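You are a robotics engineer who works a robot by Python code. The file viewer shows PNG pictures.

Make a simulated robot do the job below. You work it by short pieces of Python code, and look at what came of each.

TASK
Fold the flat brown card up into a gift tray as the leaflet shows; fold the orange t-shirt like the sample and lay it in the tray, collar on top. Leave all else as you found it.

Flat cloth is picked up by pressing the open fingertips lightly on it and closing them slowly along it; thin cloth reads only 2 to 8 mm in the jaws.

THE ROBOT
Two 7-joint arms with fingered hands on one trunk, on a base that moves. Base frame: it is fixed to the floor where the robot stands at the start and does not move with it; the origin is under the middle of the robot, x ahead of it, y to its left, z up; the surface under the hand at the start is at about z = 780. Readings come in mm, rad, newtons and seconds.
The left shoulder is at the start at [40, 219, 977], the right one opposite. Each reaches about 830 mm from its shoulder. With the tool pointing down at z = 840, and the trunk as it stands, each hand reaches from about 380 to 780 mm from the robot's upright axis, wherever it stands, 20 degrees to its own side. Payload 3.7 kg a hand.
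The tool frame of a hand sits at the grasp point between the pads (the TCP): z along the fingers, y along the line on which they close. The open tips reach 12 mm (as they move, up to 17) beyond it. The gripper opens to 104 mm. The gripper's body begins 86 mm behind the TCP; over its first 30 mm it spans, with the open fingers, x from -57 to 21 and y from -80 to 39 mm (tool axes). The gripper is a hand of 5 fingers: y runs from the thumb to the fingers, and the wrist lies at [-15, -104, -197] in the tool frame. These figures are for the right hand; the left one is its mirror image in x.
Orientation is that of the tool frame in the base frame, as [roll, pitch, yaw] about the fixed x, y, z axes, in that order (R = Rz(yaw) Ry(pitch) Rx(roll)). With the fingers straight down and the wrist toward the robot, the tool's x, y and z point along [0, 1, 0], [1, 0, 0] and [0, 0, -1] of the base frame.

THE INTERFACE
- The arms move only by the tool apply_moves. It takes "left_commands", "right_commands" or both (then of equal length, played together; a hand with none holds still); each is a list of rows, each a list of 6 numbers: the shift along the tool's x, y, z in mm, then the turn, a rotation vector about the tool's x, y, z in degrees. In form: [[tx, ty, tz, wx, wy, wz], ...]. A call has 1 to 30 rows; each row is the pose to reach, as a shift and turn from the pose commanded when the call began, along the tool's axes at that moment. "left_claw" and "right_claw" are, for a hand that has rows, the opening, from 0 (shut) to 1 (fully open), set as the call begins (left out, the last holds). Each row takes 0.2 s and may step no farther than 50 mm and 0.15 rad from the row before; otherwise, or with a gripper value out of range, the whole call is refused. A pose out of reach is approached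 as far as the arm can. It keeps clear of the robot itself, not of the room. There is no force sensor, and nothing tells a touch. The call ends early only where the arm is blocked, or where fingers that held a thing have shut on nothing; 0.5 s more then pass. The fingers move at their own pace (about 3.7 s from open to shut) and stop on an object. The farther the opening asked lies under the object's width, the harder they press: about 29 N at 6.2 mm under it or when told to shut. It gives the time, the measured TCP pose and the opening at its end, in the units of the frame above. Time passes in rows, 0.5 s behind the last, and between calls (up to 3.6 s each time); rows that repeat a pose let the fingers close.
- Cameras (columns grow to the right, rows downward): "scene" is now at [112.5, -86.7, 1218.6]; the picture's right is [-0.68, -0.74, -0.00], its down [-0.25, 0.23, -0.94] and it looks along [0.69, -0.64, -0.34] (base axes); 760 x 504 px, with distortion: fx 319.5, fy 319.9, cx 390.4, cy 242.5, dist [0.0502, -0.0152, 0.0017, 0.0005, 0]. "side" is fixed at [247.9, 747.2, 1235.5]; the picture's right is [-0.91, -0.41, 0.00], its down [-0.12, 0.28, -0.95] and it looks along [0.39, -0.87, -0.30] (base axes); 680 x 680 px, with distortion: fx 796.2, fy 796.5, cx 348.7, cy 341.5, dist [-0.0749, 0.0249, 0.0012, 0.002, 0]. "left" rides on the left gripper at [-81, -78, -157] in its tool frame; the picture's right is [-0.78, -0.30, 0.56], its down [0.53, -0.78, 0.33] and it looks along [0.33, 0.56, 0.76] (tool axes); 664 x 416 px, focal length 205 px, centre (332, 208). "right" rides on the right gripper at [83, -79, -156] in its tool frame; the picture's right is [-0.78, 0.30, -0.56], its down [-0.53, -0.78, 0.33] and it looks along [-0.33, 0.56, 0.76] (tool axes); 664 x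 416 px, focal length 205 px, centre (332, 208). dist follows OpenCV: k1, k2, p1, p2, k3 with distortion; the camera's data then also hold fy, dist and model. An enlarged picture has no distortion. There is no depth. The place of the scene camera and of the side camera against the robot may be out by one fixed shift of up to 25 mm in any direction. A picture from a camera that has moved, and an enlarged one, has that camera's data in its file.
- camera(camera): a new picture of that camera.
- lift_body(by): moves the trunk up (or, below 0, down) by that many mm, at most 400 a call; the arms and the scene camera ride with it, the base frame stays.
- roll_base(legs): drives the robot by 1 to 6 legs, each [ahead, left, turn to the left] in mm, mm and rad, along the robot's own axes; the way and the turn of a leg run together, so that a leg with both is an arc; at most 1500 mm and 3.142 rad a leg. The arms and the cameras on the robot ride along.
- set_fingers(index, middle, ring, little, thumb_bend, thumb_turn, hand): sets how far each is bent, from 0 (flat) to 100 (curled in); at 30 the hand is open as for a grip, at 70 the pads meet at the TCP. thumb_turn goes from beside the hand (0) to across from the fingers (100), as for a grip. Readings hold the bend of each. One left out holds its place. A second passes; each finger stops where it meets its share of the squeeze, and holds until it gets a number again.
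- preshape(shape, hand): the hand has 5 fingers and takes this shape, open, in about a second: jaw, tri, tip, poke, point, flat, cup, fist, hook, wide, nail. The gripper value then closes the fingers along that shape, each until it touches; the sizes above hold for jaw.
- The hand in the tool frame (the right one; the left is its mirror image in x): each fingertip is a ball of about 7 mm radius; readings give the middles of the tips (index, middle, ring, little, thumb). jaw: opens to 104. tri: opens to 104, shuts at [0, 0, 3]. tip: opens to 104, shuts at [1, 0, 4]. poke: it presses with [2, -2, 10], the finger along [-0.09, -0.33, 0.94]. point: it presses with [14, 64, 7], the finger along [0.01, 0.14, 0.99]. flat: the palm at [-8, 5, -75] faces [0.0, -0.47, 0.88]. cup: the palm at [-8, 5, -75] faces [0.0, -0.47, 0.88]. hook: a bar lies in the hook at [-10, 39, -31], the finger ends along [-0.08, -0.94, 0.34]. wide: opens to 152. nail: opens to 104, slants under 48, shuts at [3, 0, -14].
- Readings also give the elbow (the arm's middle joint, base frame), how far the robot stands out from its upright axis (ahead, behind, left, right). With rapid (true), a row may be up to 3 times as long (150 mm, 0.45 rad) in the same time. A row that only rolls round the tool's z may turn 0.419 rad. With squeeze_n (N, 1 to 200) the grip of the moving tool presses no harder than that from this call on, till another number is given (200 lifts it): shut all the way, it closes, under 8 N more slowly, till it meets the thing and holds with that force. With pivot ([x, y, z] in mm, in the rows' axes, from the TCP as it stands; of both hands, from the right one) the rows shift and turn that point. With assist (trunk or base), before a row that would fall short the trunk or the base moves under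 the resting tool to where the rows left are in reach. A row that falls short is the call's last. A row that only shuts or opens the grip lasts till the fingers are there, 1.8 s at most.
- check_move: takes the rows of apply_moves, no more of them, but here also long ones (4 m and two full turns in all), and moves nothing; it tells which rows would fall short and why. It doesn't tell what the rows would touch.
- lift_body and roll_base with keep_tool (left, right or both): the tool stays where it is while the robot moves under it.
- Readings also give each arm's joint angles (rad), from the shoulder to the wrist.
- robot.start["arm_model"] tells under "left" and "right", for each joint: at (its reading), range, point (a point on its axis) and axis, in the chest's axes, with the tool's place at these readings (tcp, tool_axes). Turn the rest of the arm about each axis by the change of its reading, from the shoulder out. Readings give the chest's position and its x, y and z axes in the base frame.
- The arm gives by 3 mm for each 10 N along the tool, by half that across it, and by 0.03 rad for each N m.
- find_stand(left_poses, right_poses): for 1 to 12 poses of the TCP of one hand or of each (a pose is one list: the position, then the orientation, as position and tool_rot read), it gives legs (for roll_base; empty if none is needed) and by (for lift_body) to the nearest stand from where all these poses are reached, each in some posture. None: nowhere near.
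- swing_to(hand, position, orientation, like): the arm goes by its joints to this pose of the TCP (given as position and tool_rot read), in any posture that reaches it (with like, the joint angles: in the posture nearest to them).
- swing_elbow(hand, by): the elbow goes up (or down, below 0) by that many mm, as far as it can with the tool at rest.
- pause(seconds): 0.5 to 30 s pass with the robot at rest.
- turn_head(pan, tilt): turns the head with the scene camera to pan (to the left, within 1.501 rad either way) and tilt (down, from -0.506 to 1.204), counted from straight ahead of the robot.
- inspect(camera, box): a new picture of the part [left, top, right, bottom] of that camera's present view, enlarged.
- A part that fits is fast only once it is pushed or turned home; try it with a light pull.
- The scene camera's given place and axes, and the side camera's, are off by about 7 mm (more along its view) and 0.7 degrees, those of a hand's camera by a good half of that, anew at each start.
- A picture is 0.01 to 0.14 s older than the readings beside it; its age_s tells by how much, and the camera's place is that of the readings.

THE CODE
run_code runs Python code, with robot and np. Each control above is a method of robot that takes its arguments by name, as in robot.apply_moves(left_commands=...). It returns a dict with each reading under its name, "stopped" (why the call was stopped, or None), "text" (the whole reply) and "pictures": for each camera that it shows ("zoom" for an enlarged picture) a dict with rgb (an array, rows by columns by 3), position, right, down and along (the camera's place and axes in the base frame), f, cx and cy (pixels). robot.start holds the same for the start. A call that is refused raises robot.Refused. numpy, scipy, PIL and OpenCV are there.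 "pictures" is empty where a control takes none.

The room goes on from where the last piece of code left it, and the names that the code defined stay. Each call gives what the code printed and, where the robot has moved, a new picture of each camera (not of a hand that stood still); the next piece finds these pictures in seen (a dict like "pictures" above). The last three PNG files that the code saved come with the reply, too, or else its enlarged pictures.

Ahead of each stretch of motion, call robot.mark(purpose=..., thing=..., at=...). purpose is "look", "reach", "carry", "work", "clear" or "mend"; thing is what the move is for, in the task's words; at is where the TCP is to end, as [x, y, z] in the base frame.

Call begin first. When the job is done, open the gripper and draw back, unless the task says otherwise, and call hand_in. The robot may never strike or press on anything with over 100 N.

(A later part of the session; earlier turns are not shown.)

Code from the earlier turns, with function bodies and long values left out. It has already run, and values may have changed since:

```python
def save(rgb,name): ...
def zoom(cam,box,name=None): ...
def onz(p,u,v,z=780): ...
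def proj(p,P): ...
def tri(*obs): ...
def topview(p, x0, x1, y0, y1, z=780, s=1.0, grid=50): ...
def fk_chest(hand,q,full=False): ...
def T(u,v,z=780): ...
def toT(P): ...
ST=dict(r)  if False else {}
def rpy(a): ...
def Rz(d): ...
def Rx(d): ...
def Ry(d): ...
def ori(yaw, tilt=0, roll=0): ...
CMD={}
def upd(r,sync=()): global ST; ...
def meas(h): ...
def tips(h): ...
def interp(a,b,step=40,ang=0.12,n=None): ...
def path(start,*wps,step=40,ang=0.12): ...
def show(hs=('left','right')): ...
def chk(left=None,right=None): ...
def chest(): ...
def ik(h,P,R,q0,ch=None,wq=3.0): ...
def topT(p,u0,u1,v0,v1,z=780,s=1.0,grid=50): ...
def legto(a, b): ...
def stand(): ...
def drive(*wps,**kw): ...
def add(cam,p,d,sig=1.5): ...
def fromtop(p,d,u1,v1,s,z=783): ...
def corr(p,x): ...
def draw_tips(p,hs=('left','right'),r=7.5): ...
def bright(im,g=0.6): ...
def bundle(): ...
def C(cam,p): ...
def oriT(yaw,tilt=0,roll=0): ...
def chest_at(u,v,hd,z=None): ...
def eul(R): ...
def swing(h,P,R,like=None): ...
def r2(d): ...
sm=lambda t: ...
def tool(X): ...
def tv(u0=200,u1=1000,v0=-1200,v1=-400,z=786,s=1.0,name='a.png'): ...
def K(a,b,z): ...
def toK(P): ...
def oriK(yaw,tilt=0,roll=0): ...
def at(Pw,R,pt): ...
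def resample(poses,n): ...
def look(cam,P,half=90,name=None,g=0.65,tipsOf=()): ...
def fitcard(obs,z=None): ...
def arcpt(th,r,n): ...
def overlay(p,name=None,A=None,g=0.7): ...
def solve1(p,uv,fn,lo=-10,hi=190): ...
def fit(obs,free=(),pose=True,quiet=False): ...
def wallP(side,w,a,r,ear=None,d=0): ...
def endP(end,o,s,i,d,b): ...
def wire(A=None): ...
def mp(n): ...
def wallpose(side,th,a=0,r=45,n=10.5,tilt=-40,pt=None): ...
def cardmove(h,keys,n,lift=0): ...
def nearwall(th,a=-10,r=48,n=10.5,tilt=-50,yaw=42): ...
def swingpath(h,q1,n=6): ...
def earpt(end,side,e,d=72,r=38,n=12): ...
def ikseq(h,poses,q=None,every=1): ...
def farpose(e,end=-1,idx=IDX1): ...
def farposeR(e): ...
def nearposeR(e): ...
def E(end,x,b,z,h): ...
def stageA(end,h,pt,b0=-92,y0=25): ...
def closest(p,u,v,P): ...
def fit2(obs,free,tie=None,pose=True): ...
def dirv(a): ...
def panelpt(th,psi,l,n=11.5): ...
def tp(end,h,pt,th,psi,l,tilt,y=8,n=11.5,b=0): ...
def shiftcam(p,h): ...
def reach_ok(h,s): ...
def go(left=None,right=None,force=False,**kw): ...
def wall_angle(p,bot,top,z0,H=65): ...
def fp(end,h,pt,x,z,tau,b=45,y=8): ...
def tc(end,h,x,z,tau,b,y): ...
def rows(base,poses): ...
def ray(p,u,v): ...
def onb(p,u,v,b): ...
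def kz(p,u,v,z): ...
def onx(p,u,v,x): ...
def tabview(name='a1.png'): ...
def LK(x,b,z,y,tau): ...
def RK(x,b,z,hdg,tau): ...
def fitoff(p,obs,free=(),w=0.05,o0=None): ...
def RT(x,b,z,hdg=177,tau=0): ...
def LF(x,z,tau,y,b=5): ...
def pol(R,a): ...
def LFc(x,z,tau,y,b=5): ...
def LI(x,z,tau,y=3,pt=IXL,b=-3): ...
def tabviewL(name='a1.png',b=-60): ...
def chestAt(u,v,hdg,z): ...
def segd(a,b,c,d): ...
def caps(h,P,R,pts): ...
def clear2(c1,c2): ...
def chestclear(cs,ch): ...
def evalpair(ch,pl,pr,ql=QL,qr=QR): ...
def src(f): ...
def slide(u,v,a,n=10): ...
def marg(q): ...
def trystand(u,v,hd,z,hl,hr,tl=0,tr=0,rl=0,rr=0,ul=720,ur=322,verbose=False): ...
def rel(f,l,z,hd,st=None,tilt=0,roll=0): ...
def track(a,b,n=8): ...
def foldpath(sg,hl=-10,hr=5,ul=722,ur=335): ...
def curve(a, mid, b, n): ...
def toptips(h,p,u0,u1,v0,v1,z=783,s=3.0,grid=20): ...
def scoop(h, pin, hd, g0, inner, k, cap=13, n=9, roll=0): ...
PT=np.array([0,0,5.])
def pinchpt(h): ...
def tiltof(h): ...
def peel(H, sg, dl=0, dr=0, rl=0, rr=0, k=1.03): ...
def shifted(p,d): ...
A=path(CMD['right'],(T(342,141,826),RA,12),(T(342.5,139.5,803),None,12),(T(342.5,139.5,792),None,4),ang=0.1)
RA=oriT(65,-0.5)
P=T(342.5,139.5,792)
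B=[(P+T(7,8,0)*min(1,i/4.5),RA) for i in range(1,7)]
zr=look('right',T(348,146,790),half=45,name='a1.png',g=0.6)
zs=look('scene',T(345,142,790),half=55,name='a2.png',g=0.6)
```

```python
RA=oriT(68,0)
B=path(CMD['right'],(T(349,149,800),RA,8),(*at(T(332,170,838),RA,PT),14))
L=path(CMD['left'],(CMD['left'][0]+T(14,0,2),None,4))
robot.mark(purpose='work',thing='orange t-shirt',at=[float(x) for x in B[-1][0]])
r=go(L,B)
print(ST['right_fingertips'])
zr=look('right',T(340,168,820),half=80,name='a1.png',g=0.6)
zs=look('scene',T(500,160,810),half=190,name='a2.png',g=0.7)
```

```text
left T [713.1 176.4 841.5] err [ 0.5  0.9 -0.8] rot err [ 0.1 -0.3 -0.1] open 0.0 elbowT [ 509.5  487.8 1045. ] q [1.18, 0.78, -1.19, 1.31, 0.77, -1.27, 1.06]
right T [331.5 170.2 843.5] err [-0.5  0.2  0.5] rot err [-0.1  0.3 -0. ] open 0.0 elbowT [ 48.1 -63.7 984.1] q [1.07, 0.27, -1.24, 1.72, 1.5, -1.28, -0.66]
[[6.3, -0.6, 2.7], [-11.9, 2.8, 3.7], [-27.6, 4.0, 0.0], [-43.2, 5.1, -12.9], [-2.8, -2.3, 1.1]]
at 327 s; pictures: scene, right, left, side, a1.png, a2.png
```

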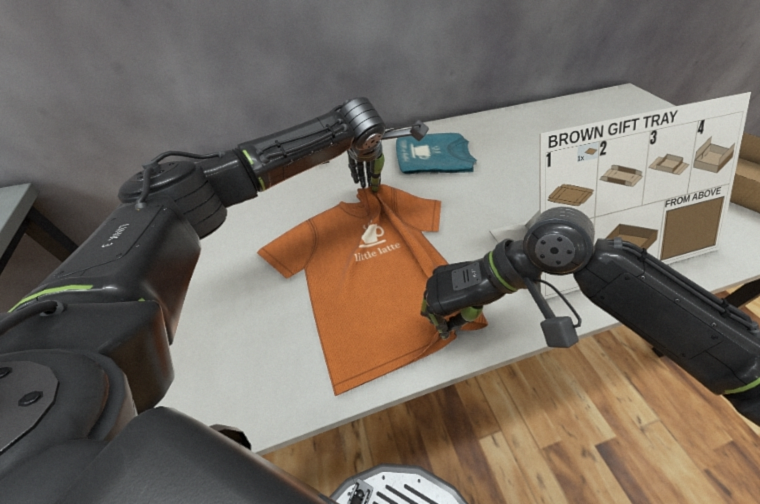

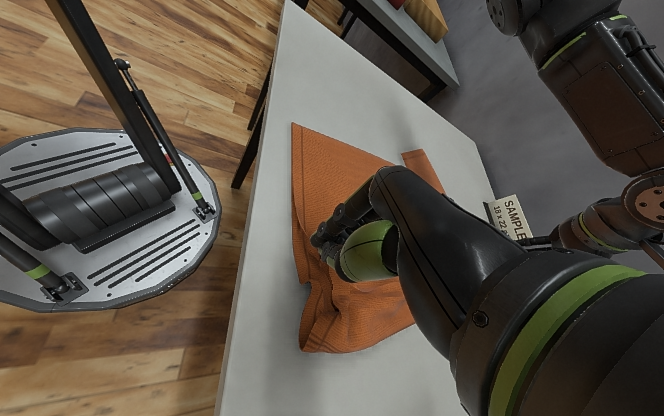

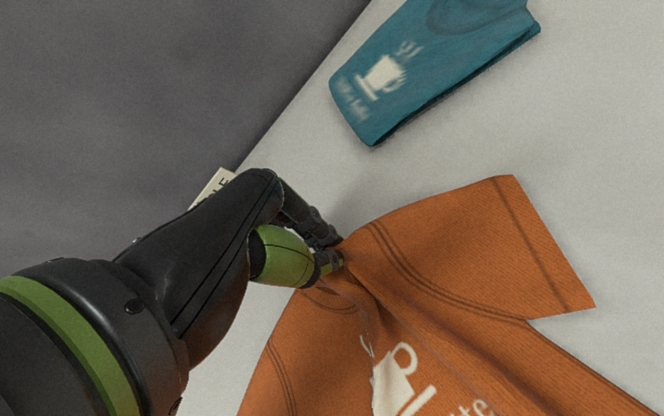

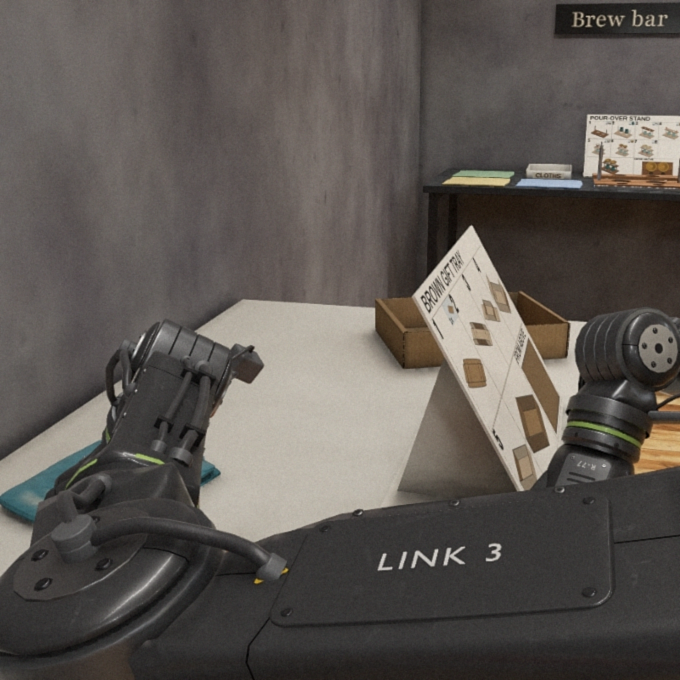

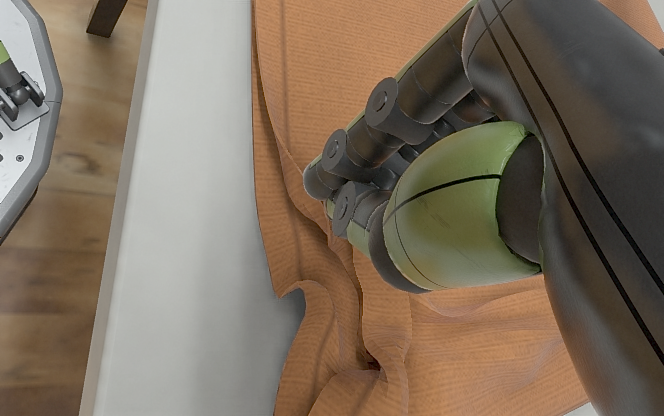

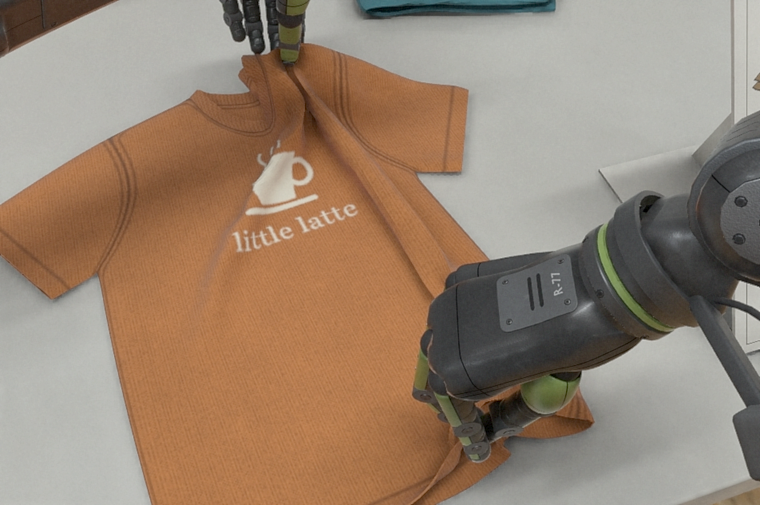

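```python
zr=look('right',T(345,130,795),half=60,name='a1.png',g=0.6)
zs=look('scene',T(335,125,795),half=65,name='a2.png',g=0.6)
zl=look('left',T(600,120,800),half=200,name='a3.png',g=0.7)
```

```text
at 327 s; pictures: a1.png, a2.png, a3.png
```

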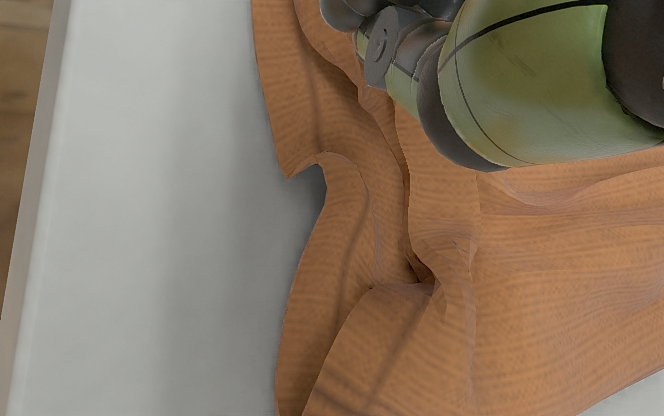

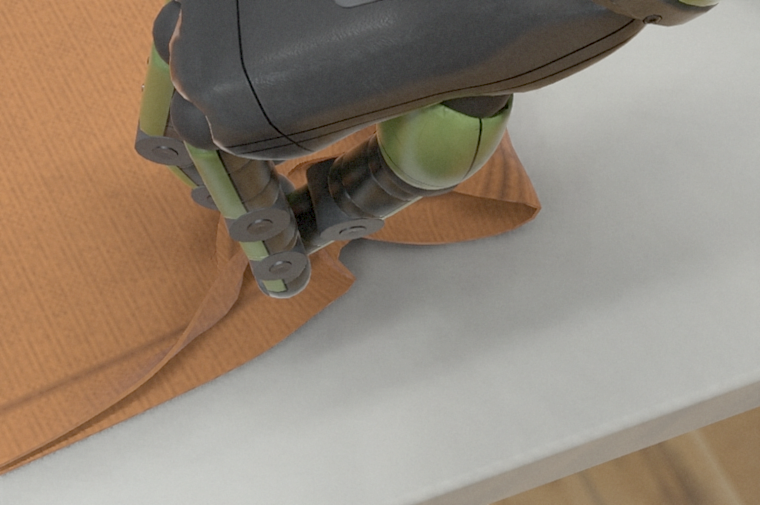

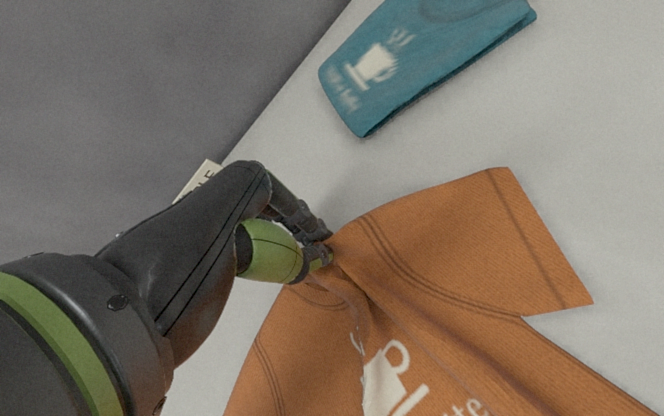

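```python
save(np.hstack([bright(topT(zr,300,440,60,200,784,4.5,20),0.7),bright(topT(shifted(zs,T(2,6,0)),300,440,60,200,784,4.5,20),0.7)]),'a1.png')
ps=C('scene',robot.camera(camera='scene')['pictures']['scene'])
save(topT(ps,250,820,-120,500,784,1.3),'a2.png')
print(toT(zr['position']))
```

```text
[ 231.1  129.1 1001.4]
at 327 s; pictures: a1.png, a2.png
```

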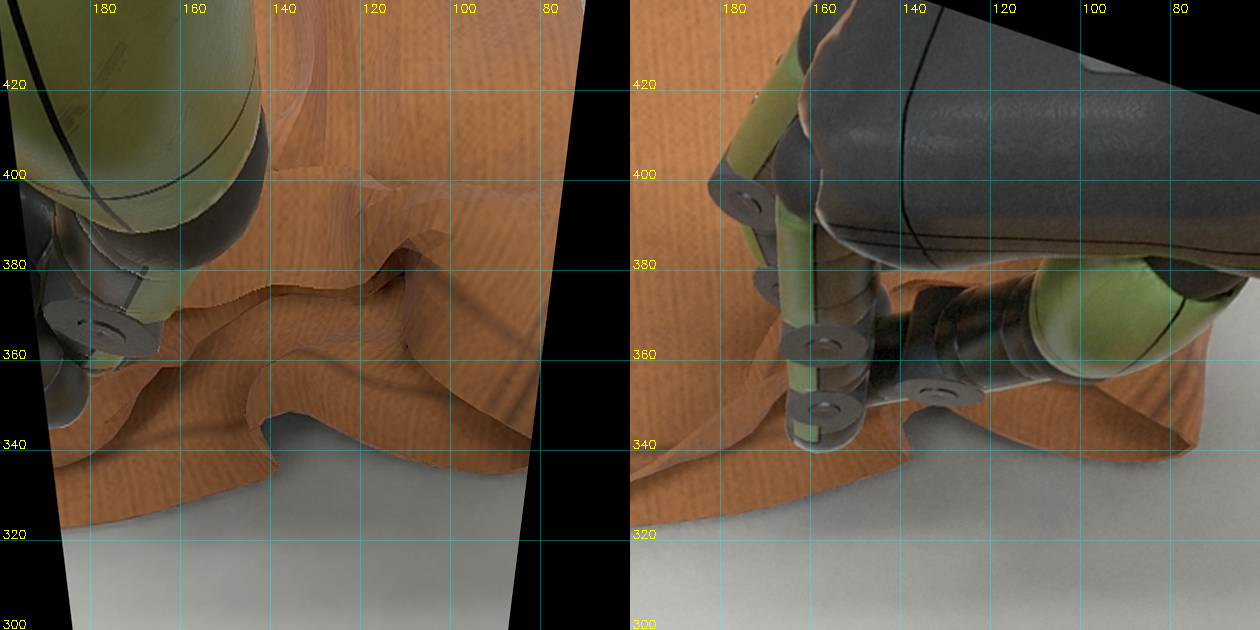

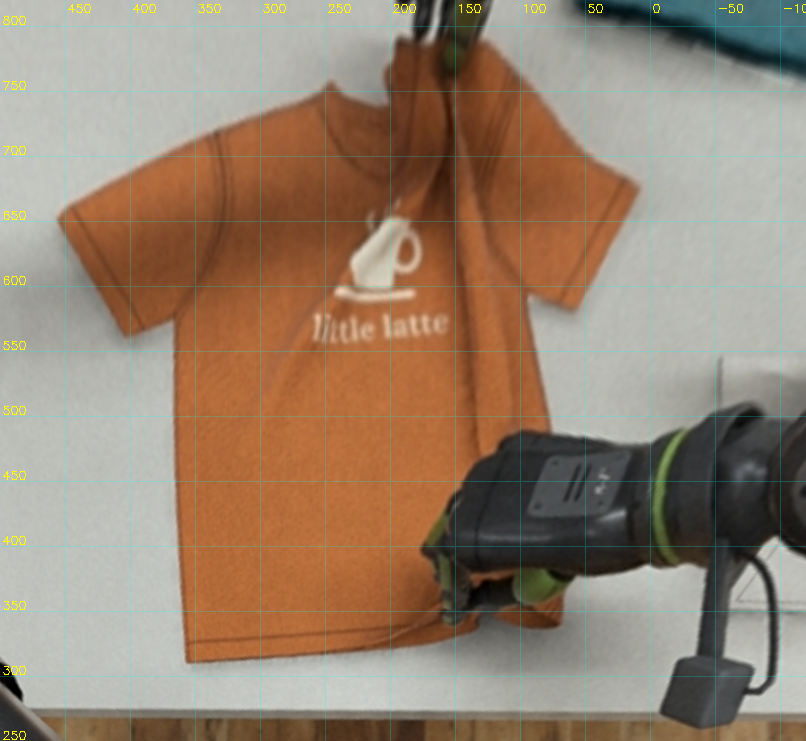

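```python
Pf,Rf=at(T(387,138,788.5),oriT(4,-3.0),[0,30,4.5])
A=curve(CMD['right'],T(345,140,850),(Pf+[0,0,18],Rf),10)+[(Pf+[0,0,d],Rf) for d in(10,4,0)]
L=path(CMD['left'],(CMD['left'][0]+T(-8,0,0),None,2))
robot.mark(purpose='mend',thing='orange t-shirt',at=[float(x) for x in A[-1][0]])
r=go(L,A,rc=0.44)
print(ST['right_fingertips'],np.round([toT(t) for t in tips('right')],1).tolist())
zr=look('right',T(352,135,790),half=45,name='a1.png',g=0.55)
zs=look('scene',T(350,136,790),half=55,name='a2.png',g=0.6)
```

```text
left T [705.  176.3 841.6] err [ 0.4  0.7 -0.7] rot err [-0.1 -0.3 -0.1] open 0.0 elbowT [ 508.9  490.7 1044. ] q [1.17, 0.79, -1.19, 1.35, 0.76, -1.28, 1.08]
right T [356.9 136.  794. ] err [0.1 0.1 2.6] rot err [ 0.1 -0.1 -0.1] open 45.1 elbowT [  2.8 -44.1 925.2] q [0.83, 0.33, -1.25, 1.94, 0.54, -1.23, 0.58]
[[6.1, 30.4, 4.4], [-10.6, 30.0, 4.5], [-28.5, 29.1, 0.5], [-42.5, 32.4, -11.4], [-1.1, -30.1, 2.8]] [[387.0, 144.2, 791.1], [387.8, 127.5, 791.0], [388.0, 109.6, 795.0], [391.7, 95.9, 807.1], [327.2, 132.7, 789.7]]
at 330 s; pictures: scene, right, left, side, a1.png, a2.png
```

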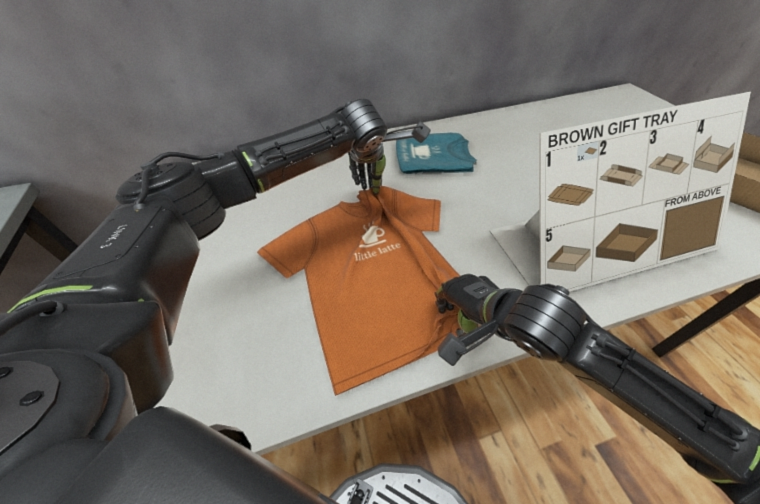

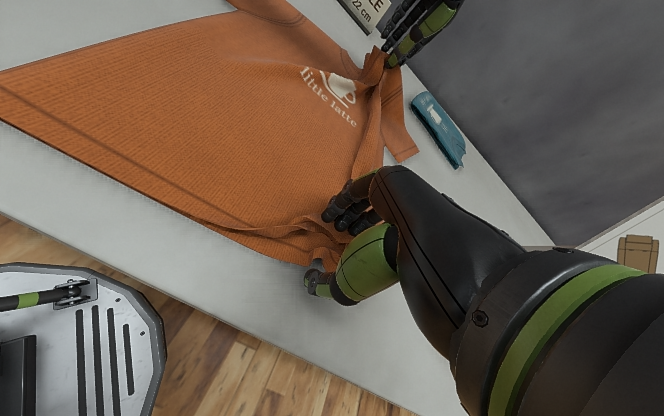

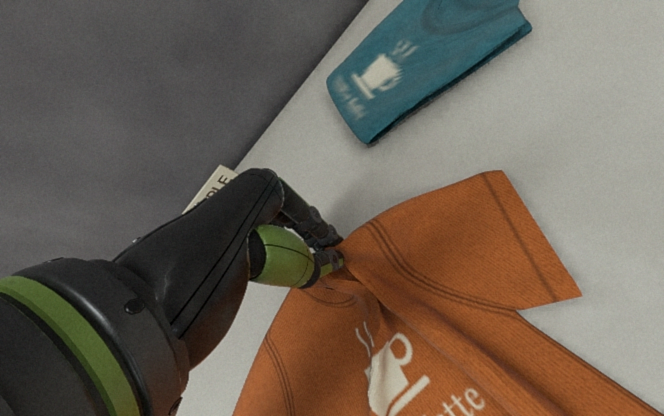

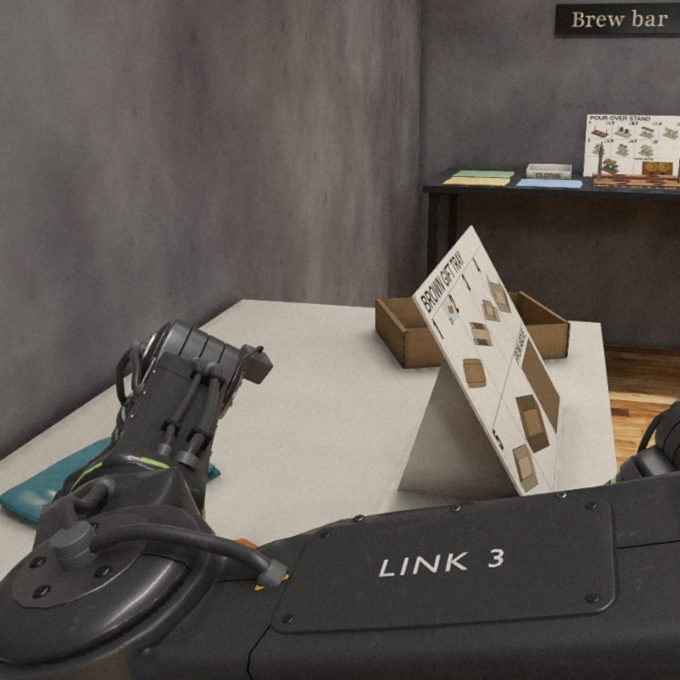

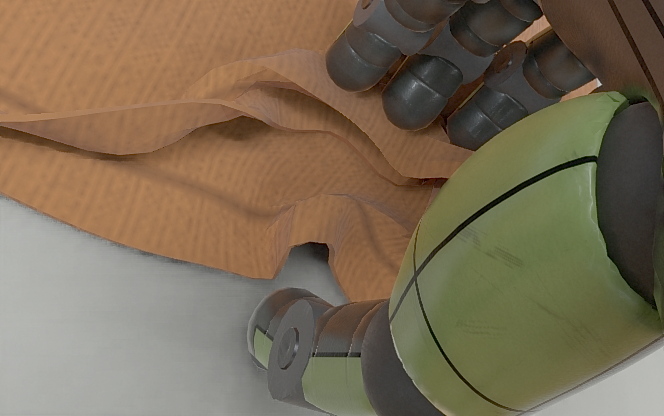

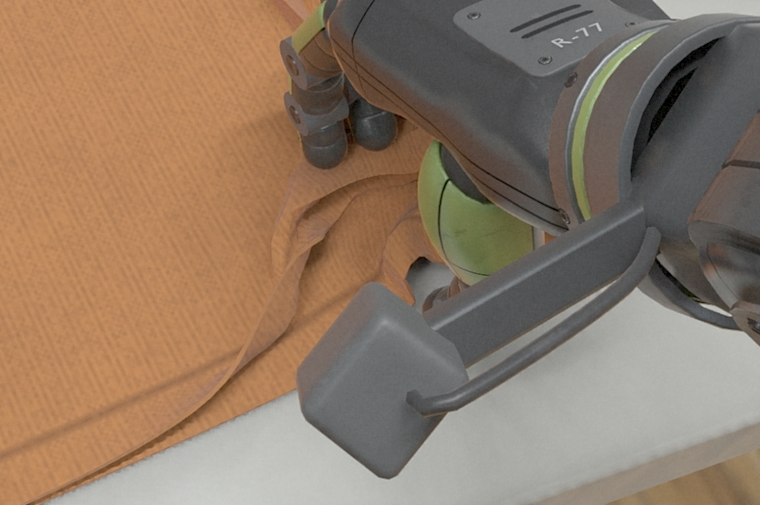

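```python
B=scoop('right',(387,138,787.6),4,30,'f',2.0,cap=7,n=9)
robot.mark(purpose='reach',thing='orange t-shirt',at=[float(x) for x in B[-1][0]])
r=go(None,B,rc=0.0,squeeze_n=25)
def gap(h):
    t=np.array(ST[h+'_fingertips']);return np.round([np.linalg.norm(t[0]-t[4]),np.linalg.norm(t[1]-t[4])],1)
print(ST['right_fingertips'],gap('right'))
zr=look('right',T(375,137,790),half=45,name='a1.png',g=0.55)
zs=look('scene',T(370,136,790),half=55,name='a2.png',g=0.6)
```

```text
right T [377.  137.2 794.9] err [-0.1 -0.2  3.8] rot err [ 0.  -0.1 -0.2] open 0.0 elbowT [  9.4 -40.9 925.2] q [0.83, 0.31, -1.26, 1.9, 0.51, -1.16, 0.58]
[[5.8, 3.6, 4.7], [-11.7, 4.9, 4.1], [-28.0, -0.1, 1.6], [-43.6, 1.4, -11.8], [-1.2, -10.3, 3.5]] [15.6 18.5]
at 333 s; pictures: scene, right, side, a1.png, a2.png
```

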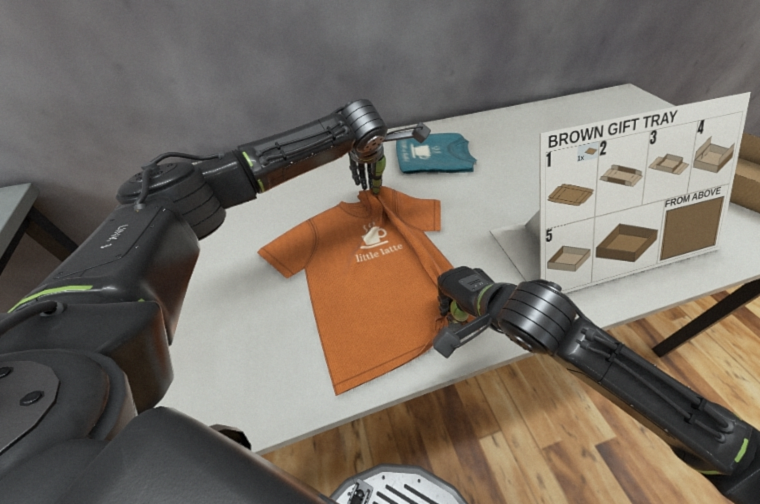

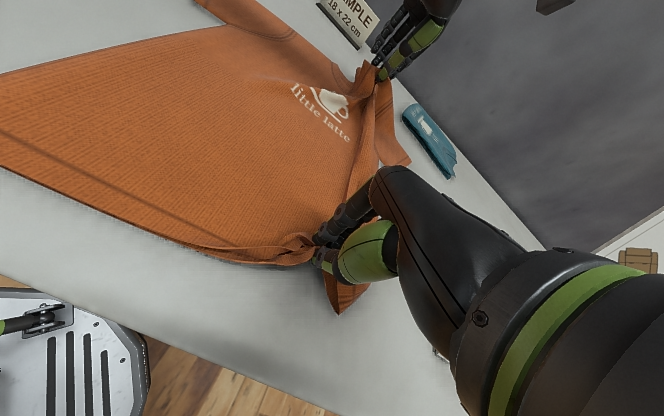

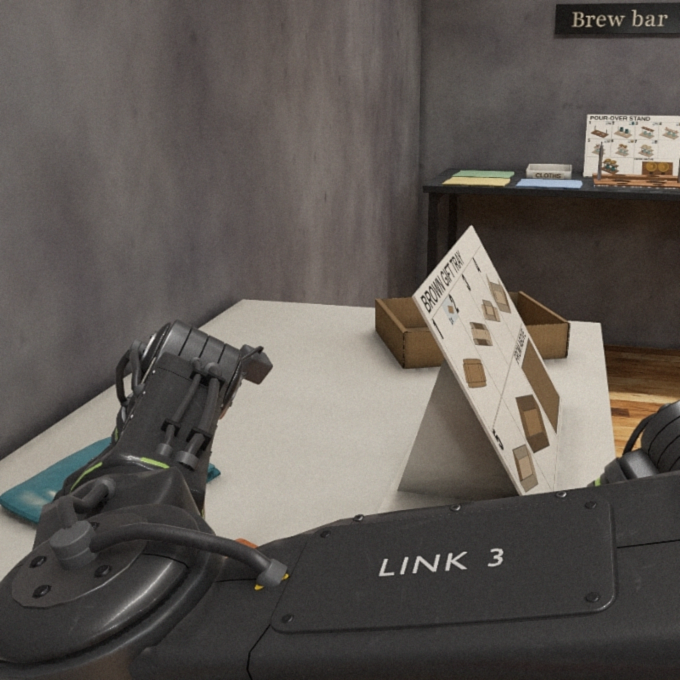

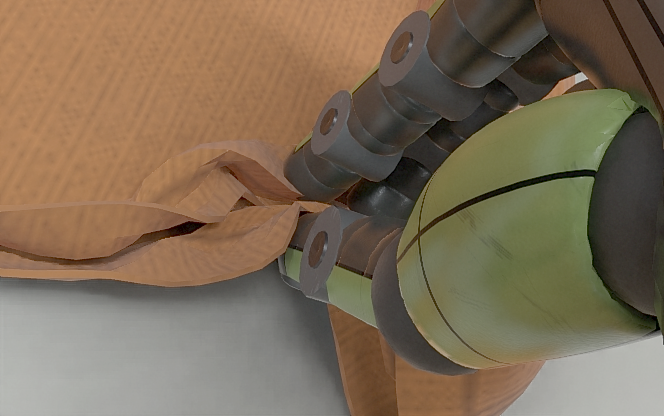

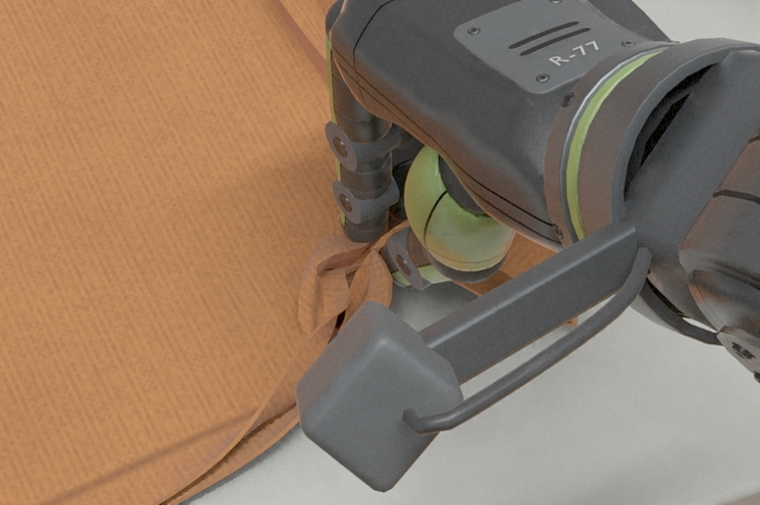

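```python
RB=oriT(4,-7)
P=CMD['right'][0]
B=[(P+T(0,0.5,6),RB),(P+T(0,4,15),RB)]
B+=path(B[-1],(*at(T(375,168,838),RB,PT),14))
robot.mark(purpose='work',thing='orange t-shirt',at=[float(x) for x in B[-1][0]])
r=go(None,B)
print(ST['right_fingertips'],gap('right'))
zr=look('right',T(370,168,820),half=75,name='a1.png',g=0.6)
zs=look('scene',T(500,160,810),half=190,name='a2.png',g=0.7)
```

```text
right T [373.6 168.5 843.8] err [-0.8  0.6  0.8] rot err [ 0.1  0.2 -0.1] open 0.0 elbowT [ 32.7 -35.  933.1] q [0.87, 0.24, -1.23, 2.0, 0.51, -1.32, 0.66]
[[5.6, 3.1, 3.8], [-9.7, 5.5, 5.4], [-28.0, -0.1, 1.6], [-43.6, 1.4, -11.8], [0.3, -11.8, 4.4]] [15.8 20. ]
at 335 s; pictures: scene, right, side, a1.png, a2.png
```

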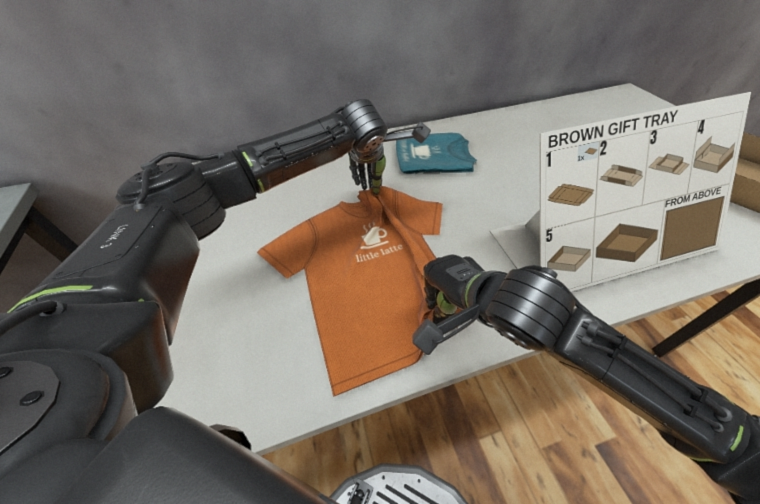

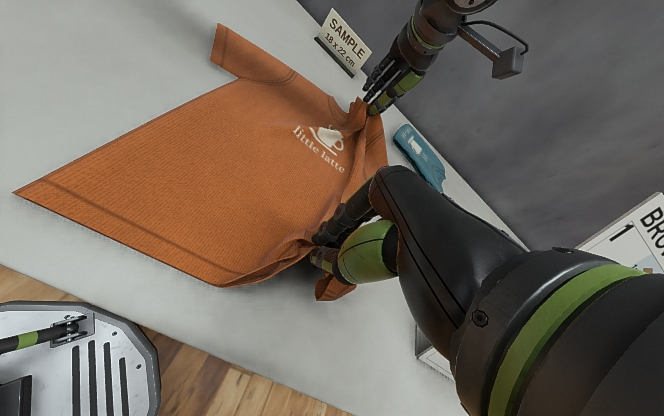

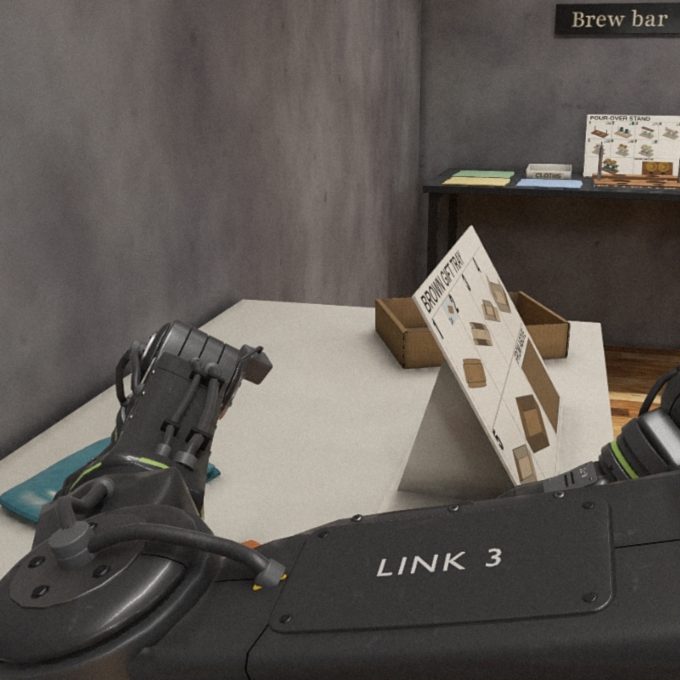

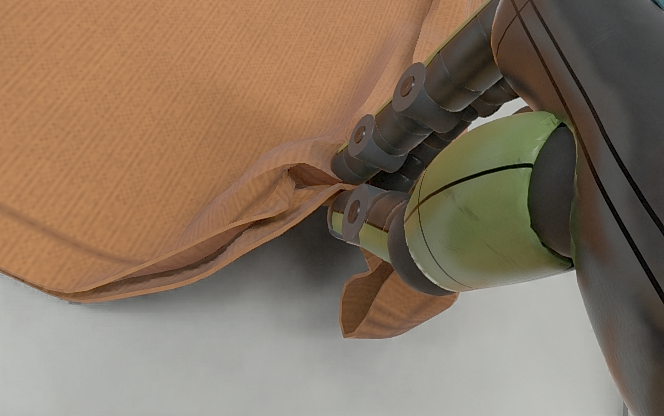

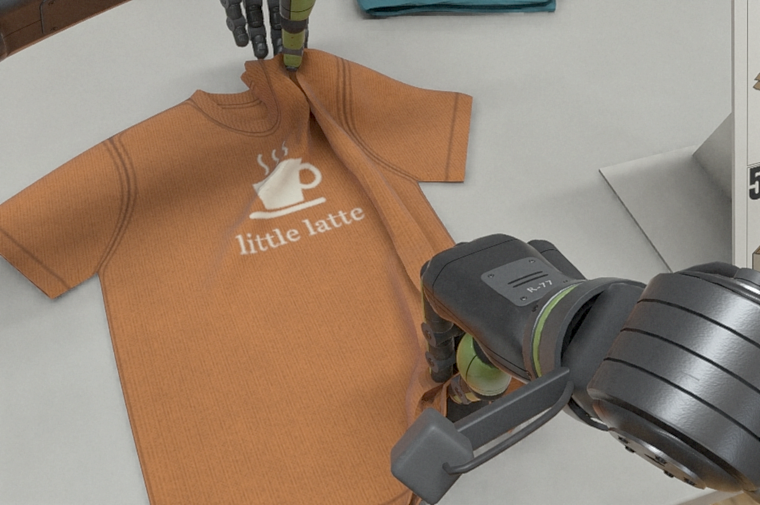

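```python
def pp(h,u,v,z,hd,tl=0,rl=0): return at(T(u,v,z),oriT(hd,tl,rl),PT)
n=7
L=interp(CMD['left'],pp('left',720,262,918,-12,0,6),n=n);B=interp(CMD['right'],pp('right',346,254,920,4,-5,12),n=n)
print(robot.check_move(left_commands=rows(CMD['left'],L),right_commands=rows(CMD['right'],B))['text'][:100])
robot.mark(purpose='work',thing='orange t-shirt',at=[float(x) for x in B[-1][0]])
r=go(L,B,force=True)
print(gap('left'),gap('right'))
zr=look('right',T(480,258,860),half=200,name='a1.png',g=0.65)
zs=look('scene',T(520,250,850),half=200,name='a2.png',g=0.7)
```

```text
every row is in reach
left fingertips at the last pose, as now bent (base frame): [[668.0, 373.0, 91
left T [720.  263.1 921.9] err [ 0.1  1.6 -1.1] rot err [ 0.1 -0.5 -0.1] open 0.0 elbowT [ 510.9  551.3 1077.9] q [1.25, 1.0, -1.14, 1.56, 0.8, -1.48, 1.01]
right T [346.2 253.1 925.2] err [0.6 0.2 0.3] rot err [-0.2 -0.1 -0.1] open 0.0 elbowT [ 80.7  -8.6 944. ] q [0.93, 0.07, -1.13, 2.14, 0.68, -1.55, 0.85]
[14.1 15.5] [15.8 20. ]
at 337 s; pictures: scene, right, left, side, a1.png, a2.png
```

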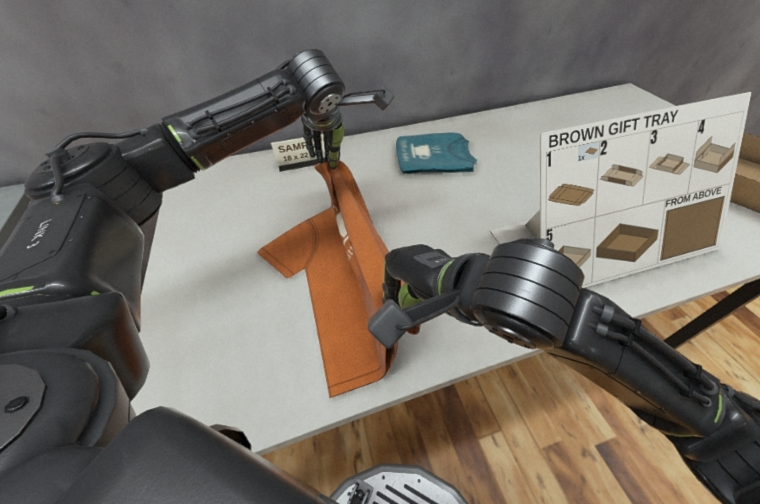

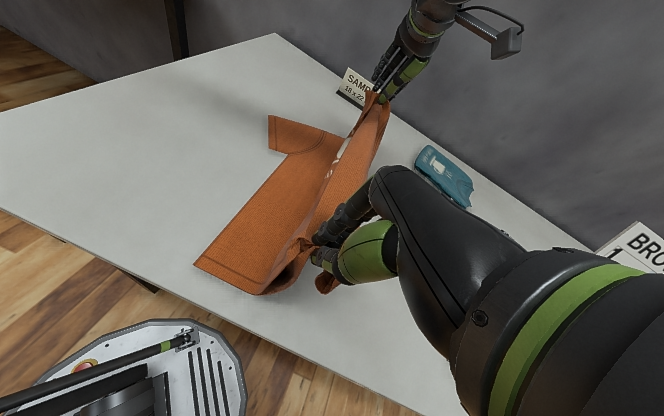

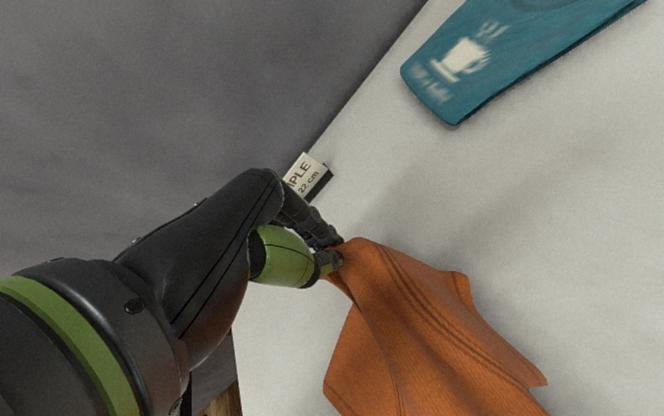

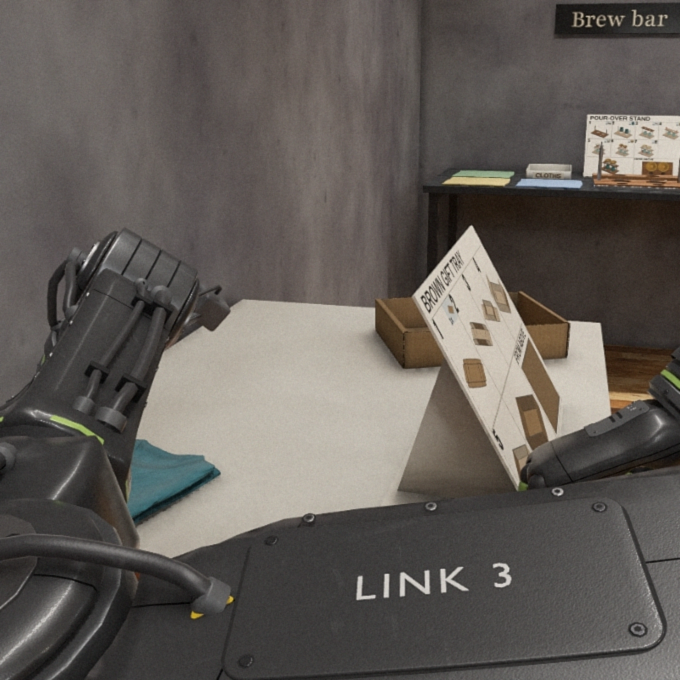

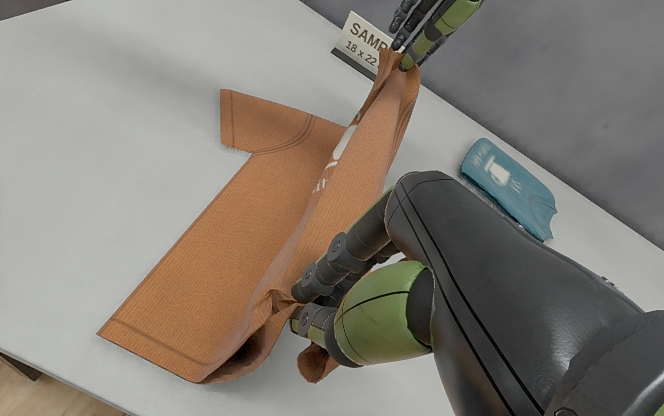

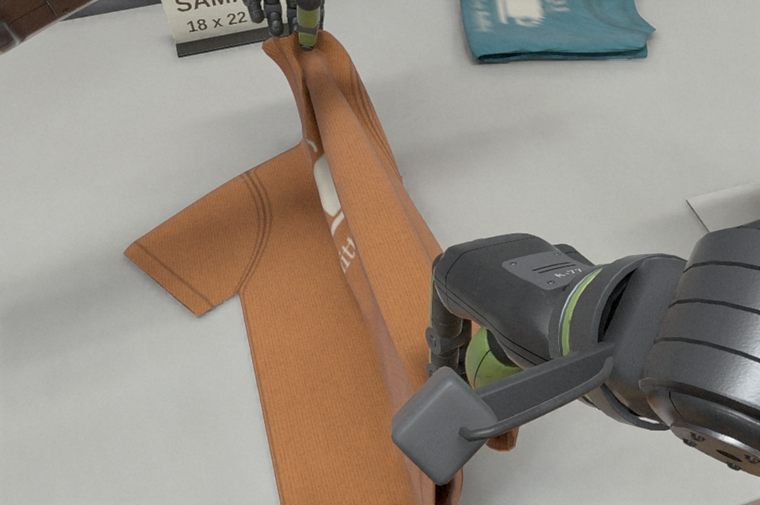

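```python
n=5
L=interp(CMD['left'],pp('left',724,338,996,-10,0,10),n=n);B=interp(CMD['right'],pp('right',341,330,998,6,-3,22),n=n)
print(robot.check_move(left_commands=rows(CMD['left'],L),right_commands=rows(CMD['right'],B))['text'][:100])
o=evalpair(chest(),L[-1],B[-1],np.array(ST['left_joint angles']),np.array(ST['right_joint angles']));print(o)
if o['arm']>15:
    robot.mark(purpose='work',thing='orange t-shirt',at=[float(x) for x in B[-1][0]])
    r=go(L,B,force=True)
    print(gap('left'),gap('right'))
    zl=look('left',T(640,320,850),half=150,name='a1.png',g=0.65)
    zs=look('scene',T(540,330,880),half=200,name='a2.png',g=0.7)
```

```text
every row is in reach
left fingertips at the last pose, as now bent (base frame): [[660.0, 449.0, 99
{'el': 0.0013400932086066776, 'er': 0.0025391399543564608, 'arm': np.float64(85.97553792914573), 'chest': np.float64(42.63215934502817), 'ql': array([ 1.4,  1.1, -1.1,  1.6,  0.9, -1.7,  0.9]), 'qr': array([ 1. , -0.2, -1. ,  2.1,  0.8, -1.7,  1. ])}
left T [723.4 339.  998.6] err [-0.5  1.8 -2.3] rot err [ 0.2 -0.4 -0.1] open 0.0 elbowT [ 503.1  595.1 1110.9] q [1.39, 1.16, -1.1, 1.65, 0.89, -1.64, 0.88]
right T [ 340.8  328.5 1003.1] err [-0.2  0.3  0.5] rot err [ 0.3 -0.2 -0.1] open 0.0 elbowT [ 138.6    3.2 1014.9] q [1.18, -0.08, -1.12, 2.08, 0.94, -1.52, 1.12]
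[14.1 15.5] [15.8 20. ]
at 339 s; pictures: scene, right, left, side, a1.png, a2.png
```

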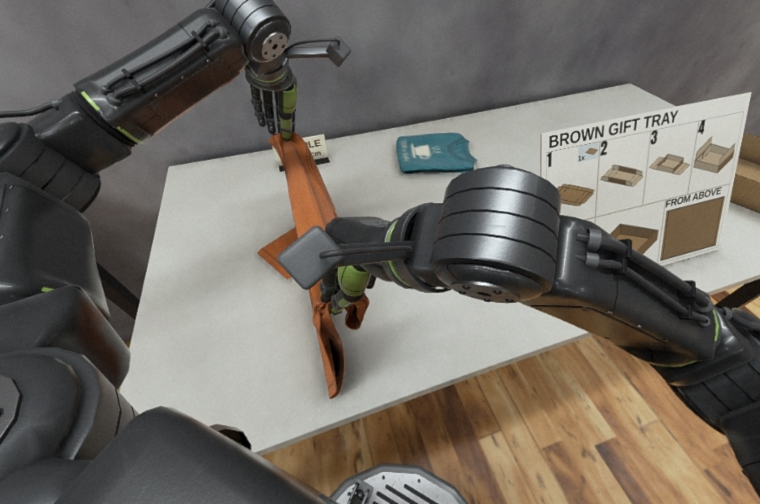

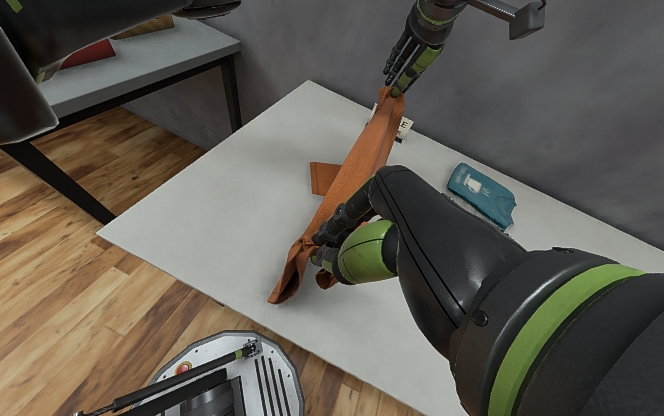

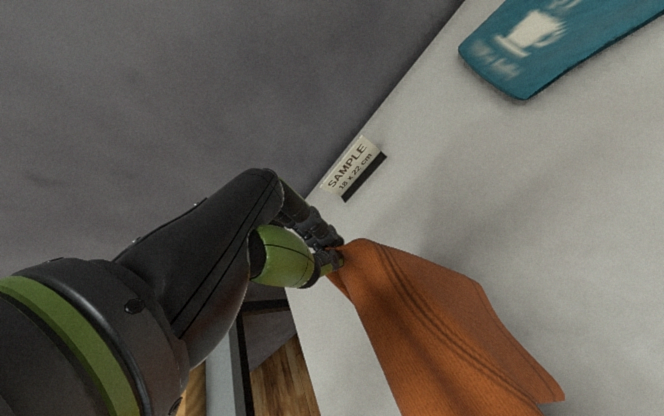

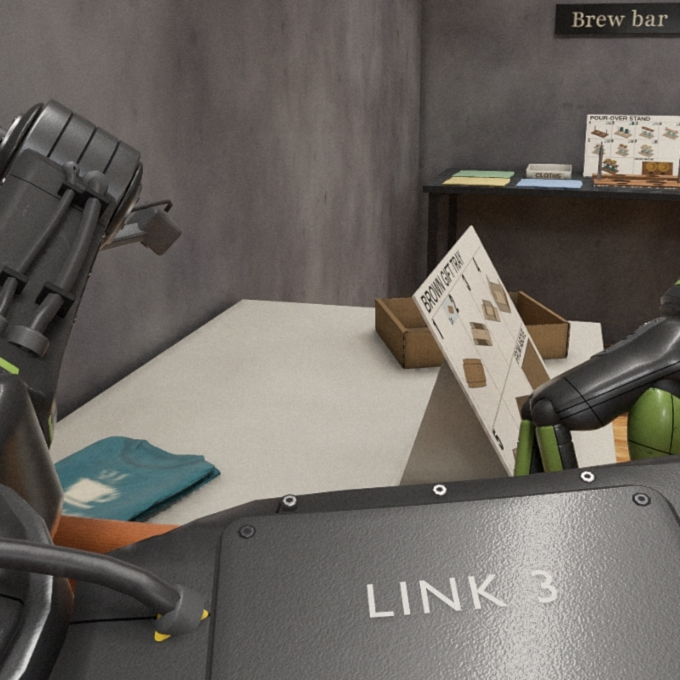

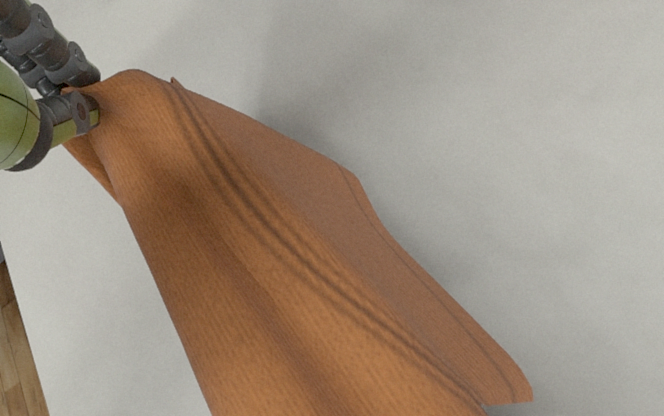

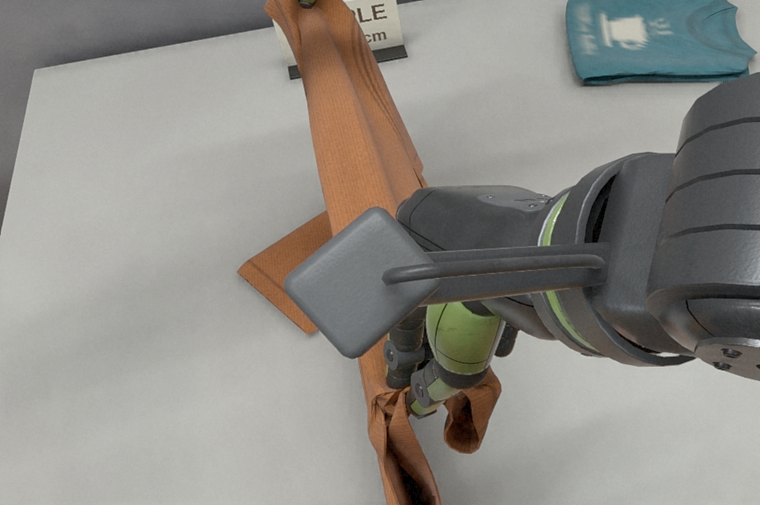

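```python
zr=look('right',T(335,300,950),half=70,name='a1.png',g=0.6)
zs2=look('scene',T(335,305,960),half=70,name='a2.png',g=0.6)
zs3=look('scene',T(640,305,880),half=130,name='a3.png',g=0.6)
print(toT(zr['position']),toT(zl['position']))
```

```text
[ 255.5  333.  1174.8] [ 629.1  246.7 1140.3]
at 340 s; pictures: a1.png, a2.png, a3.png
```

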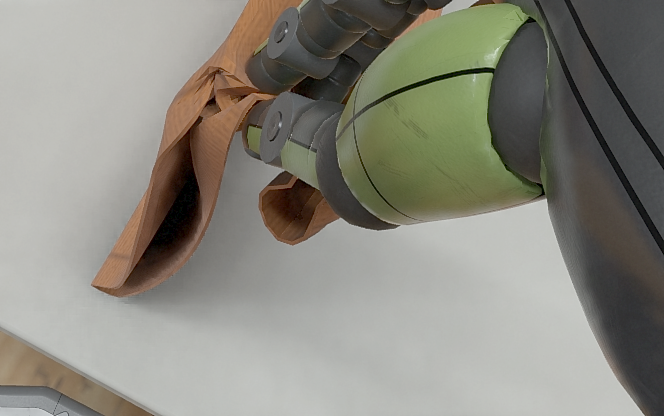

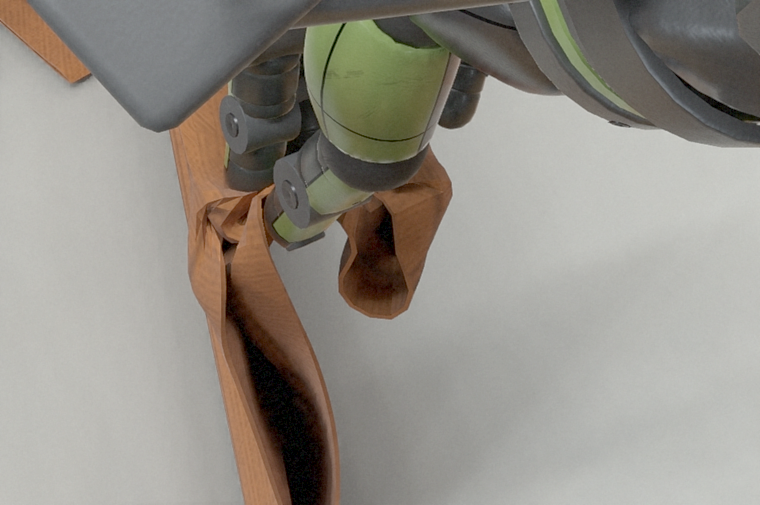

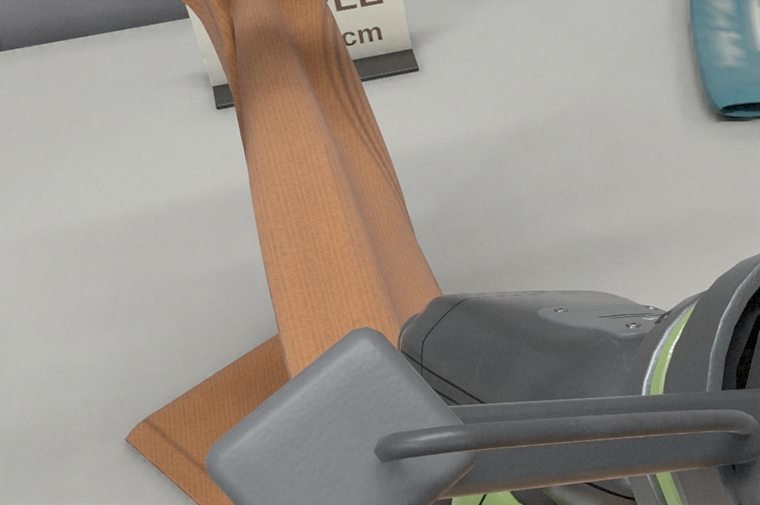

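```python
X,e=tri((zr,292,243),(shifted(zs2,T(2,6,2)),388,318));print('corner',toT(X),e)
X,e=tri((zr,276,97),(shifted(zs2,T(2,6,2)),273,186));print('edge in pinch',toT(X),e,pinchpt('right'))
zl=look('left',T(640,320,850),half=150,name='a1.png',g=0.65)
for z_ in(800,830,860): print(z_,toT(onz(zl,355,178,z_)))
```

```text
corner [311.1 312.9 978.7] [1.8, 1.8]
edge in pinch [ 321.8  333.  1033.1] [0.2, 0.2] [341. 330. 998.]
800 [649.2 307.9 800. ]
830 [647.4 302.6 830. ]
860 [645.6 297.2 860. ]
at 340 s; pictures: a1.png
```

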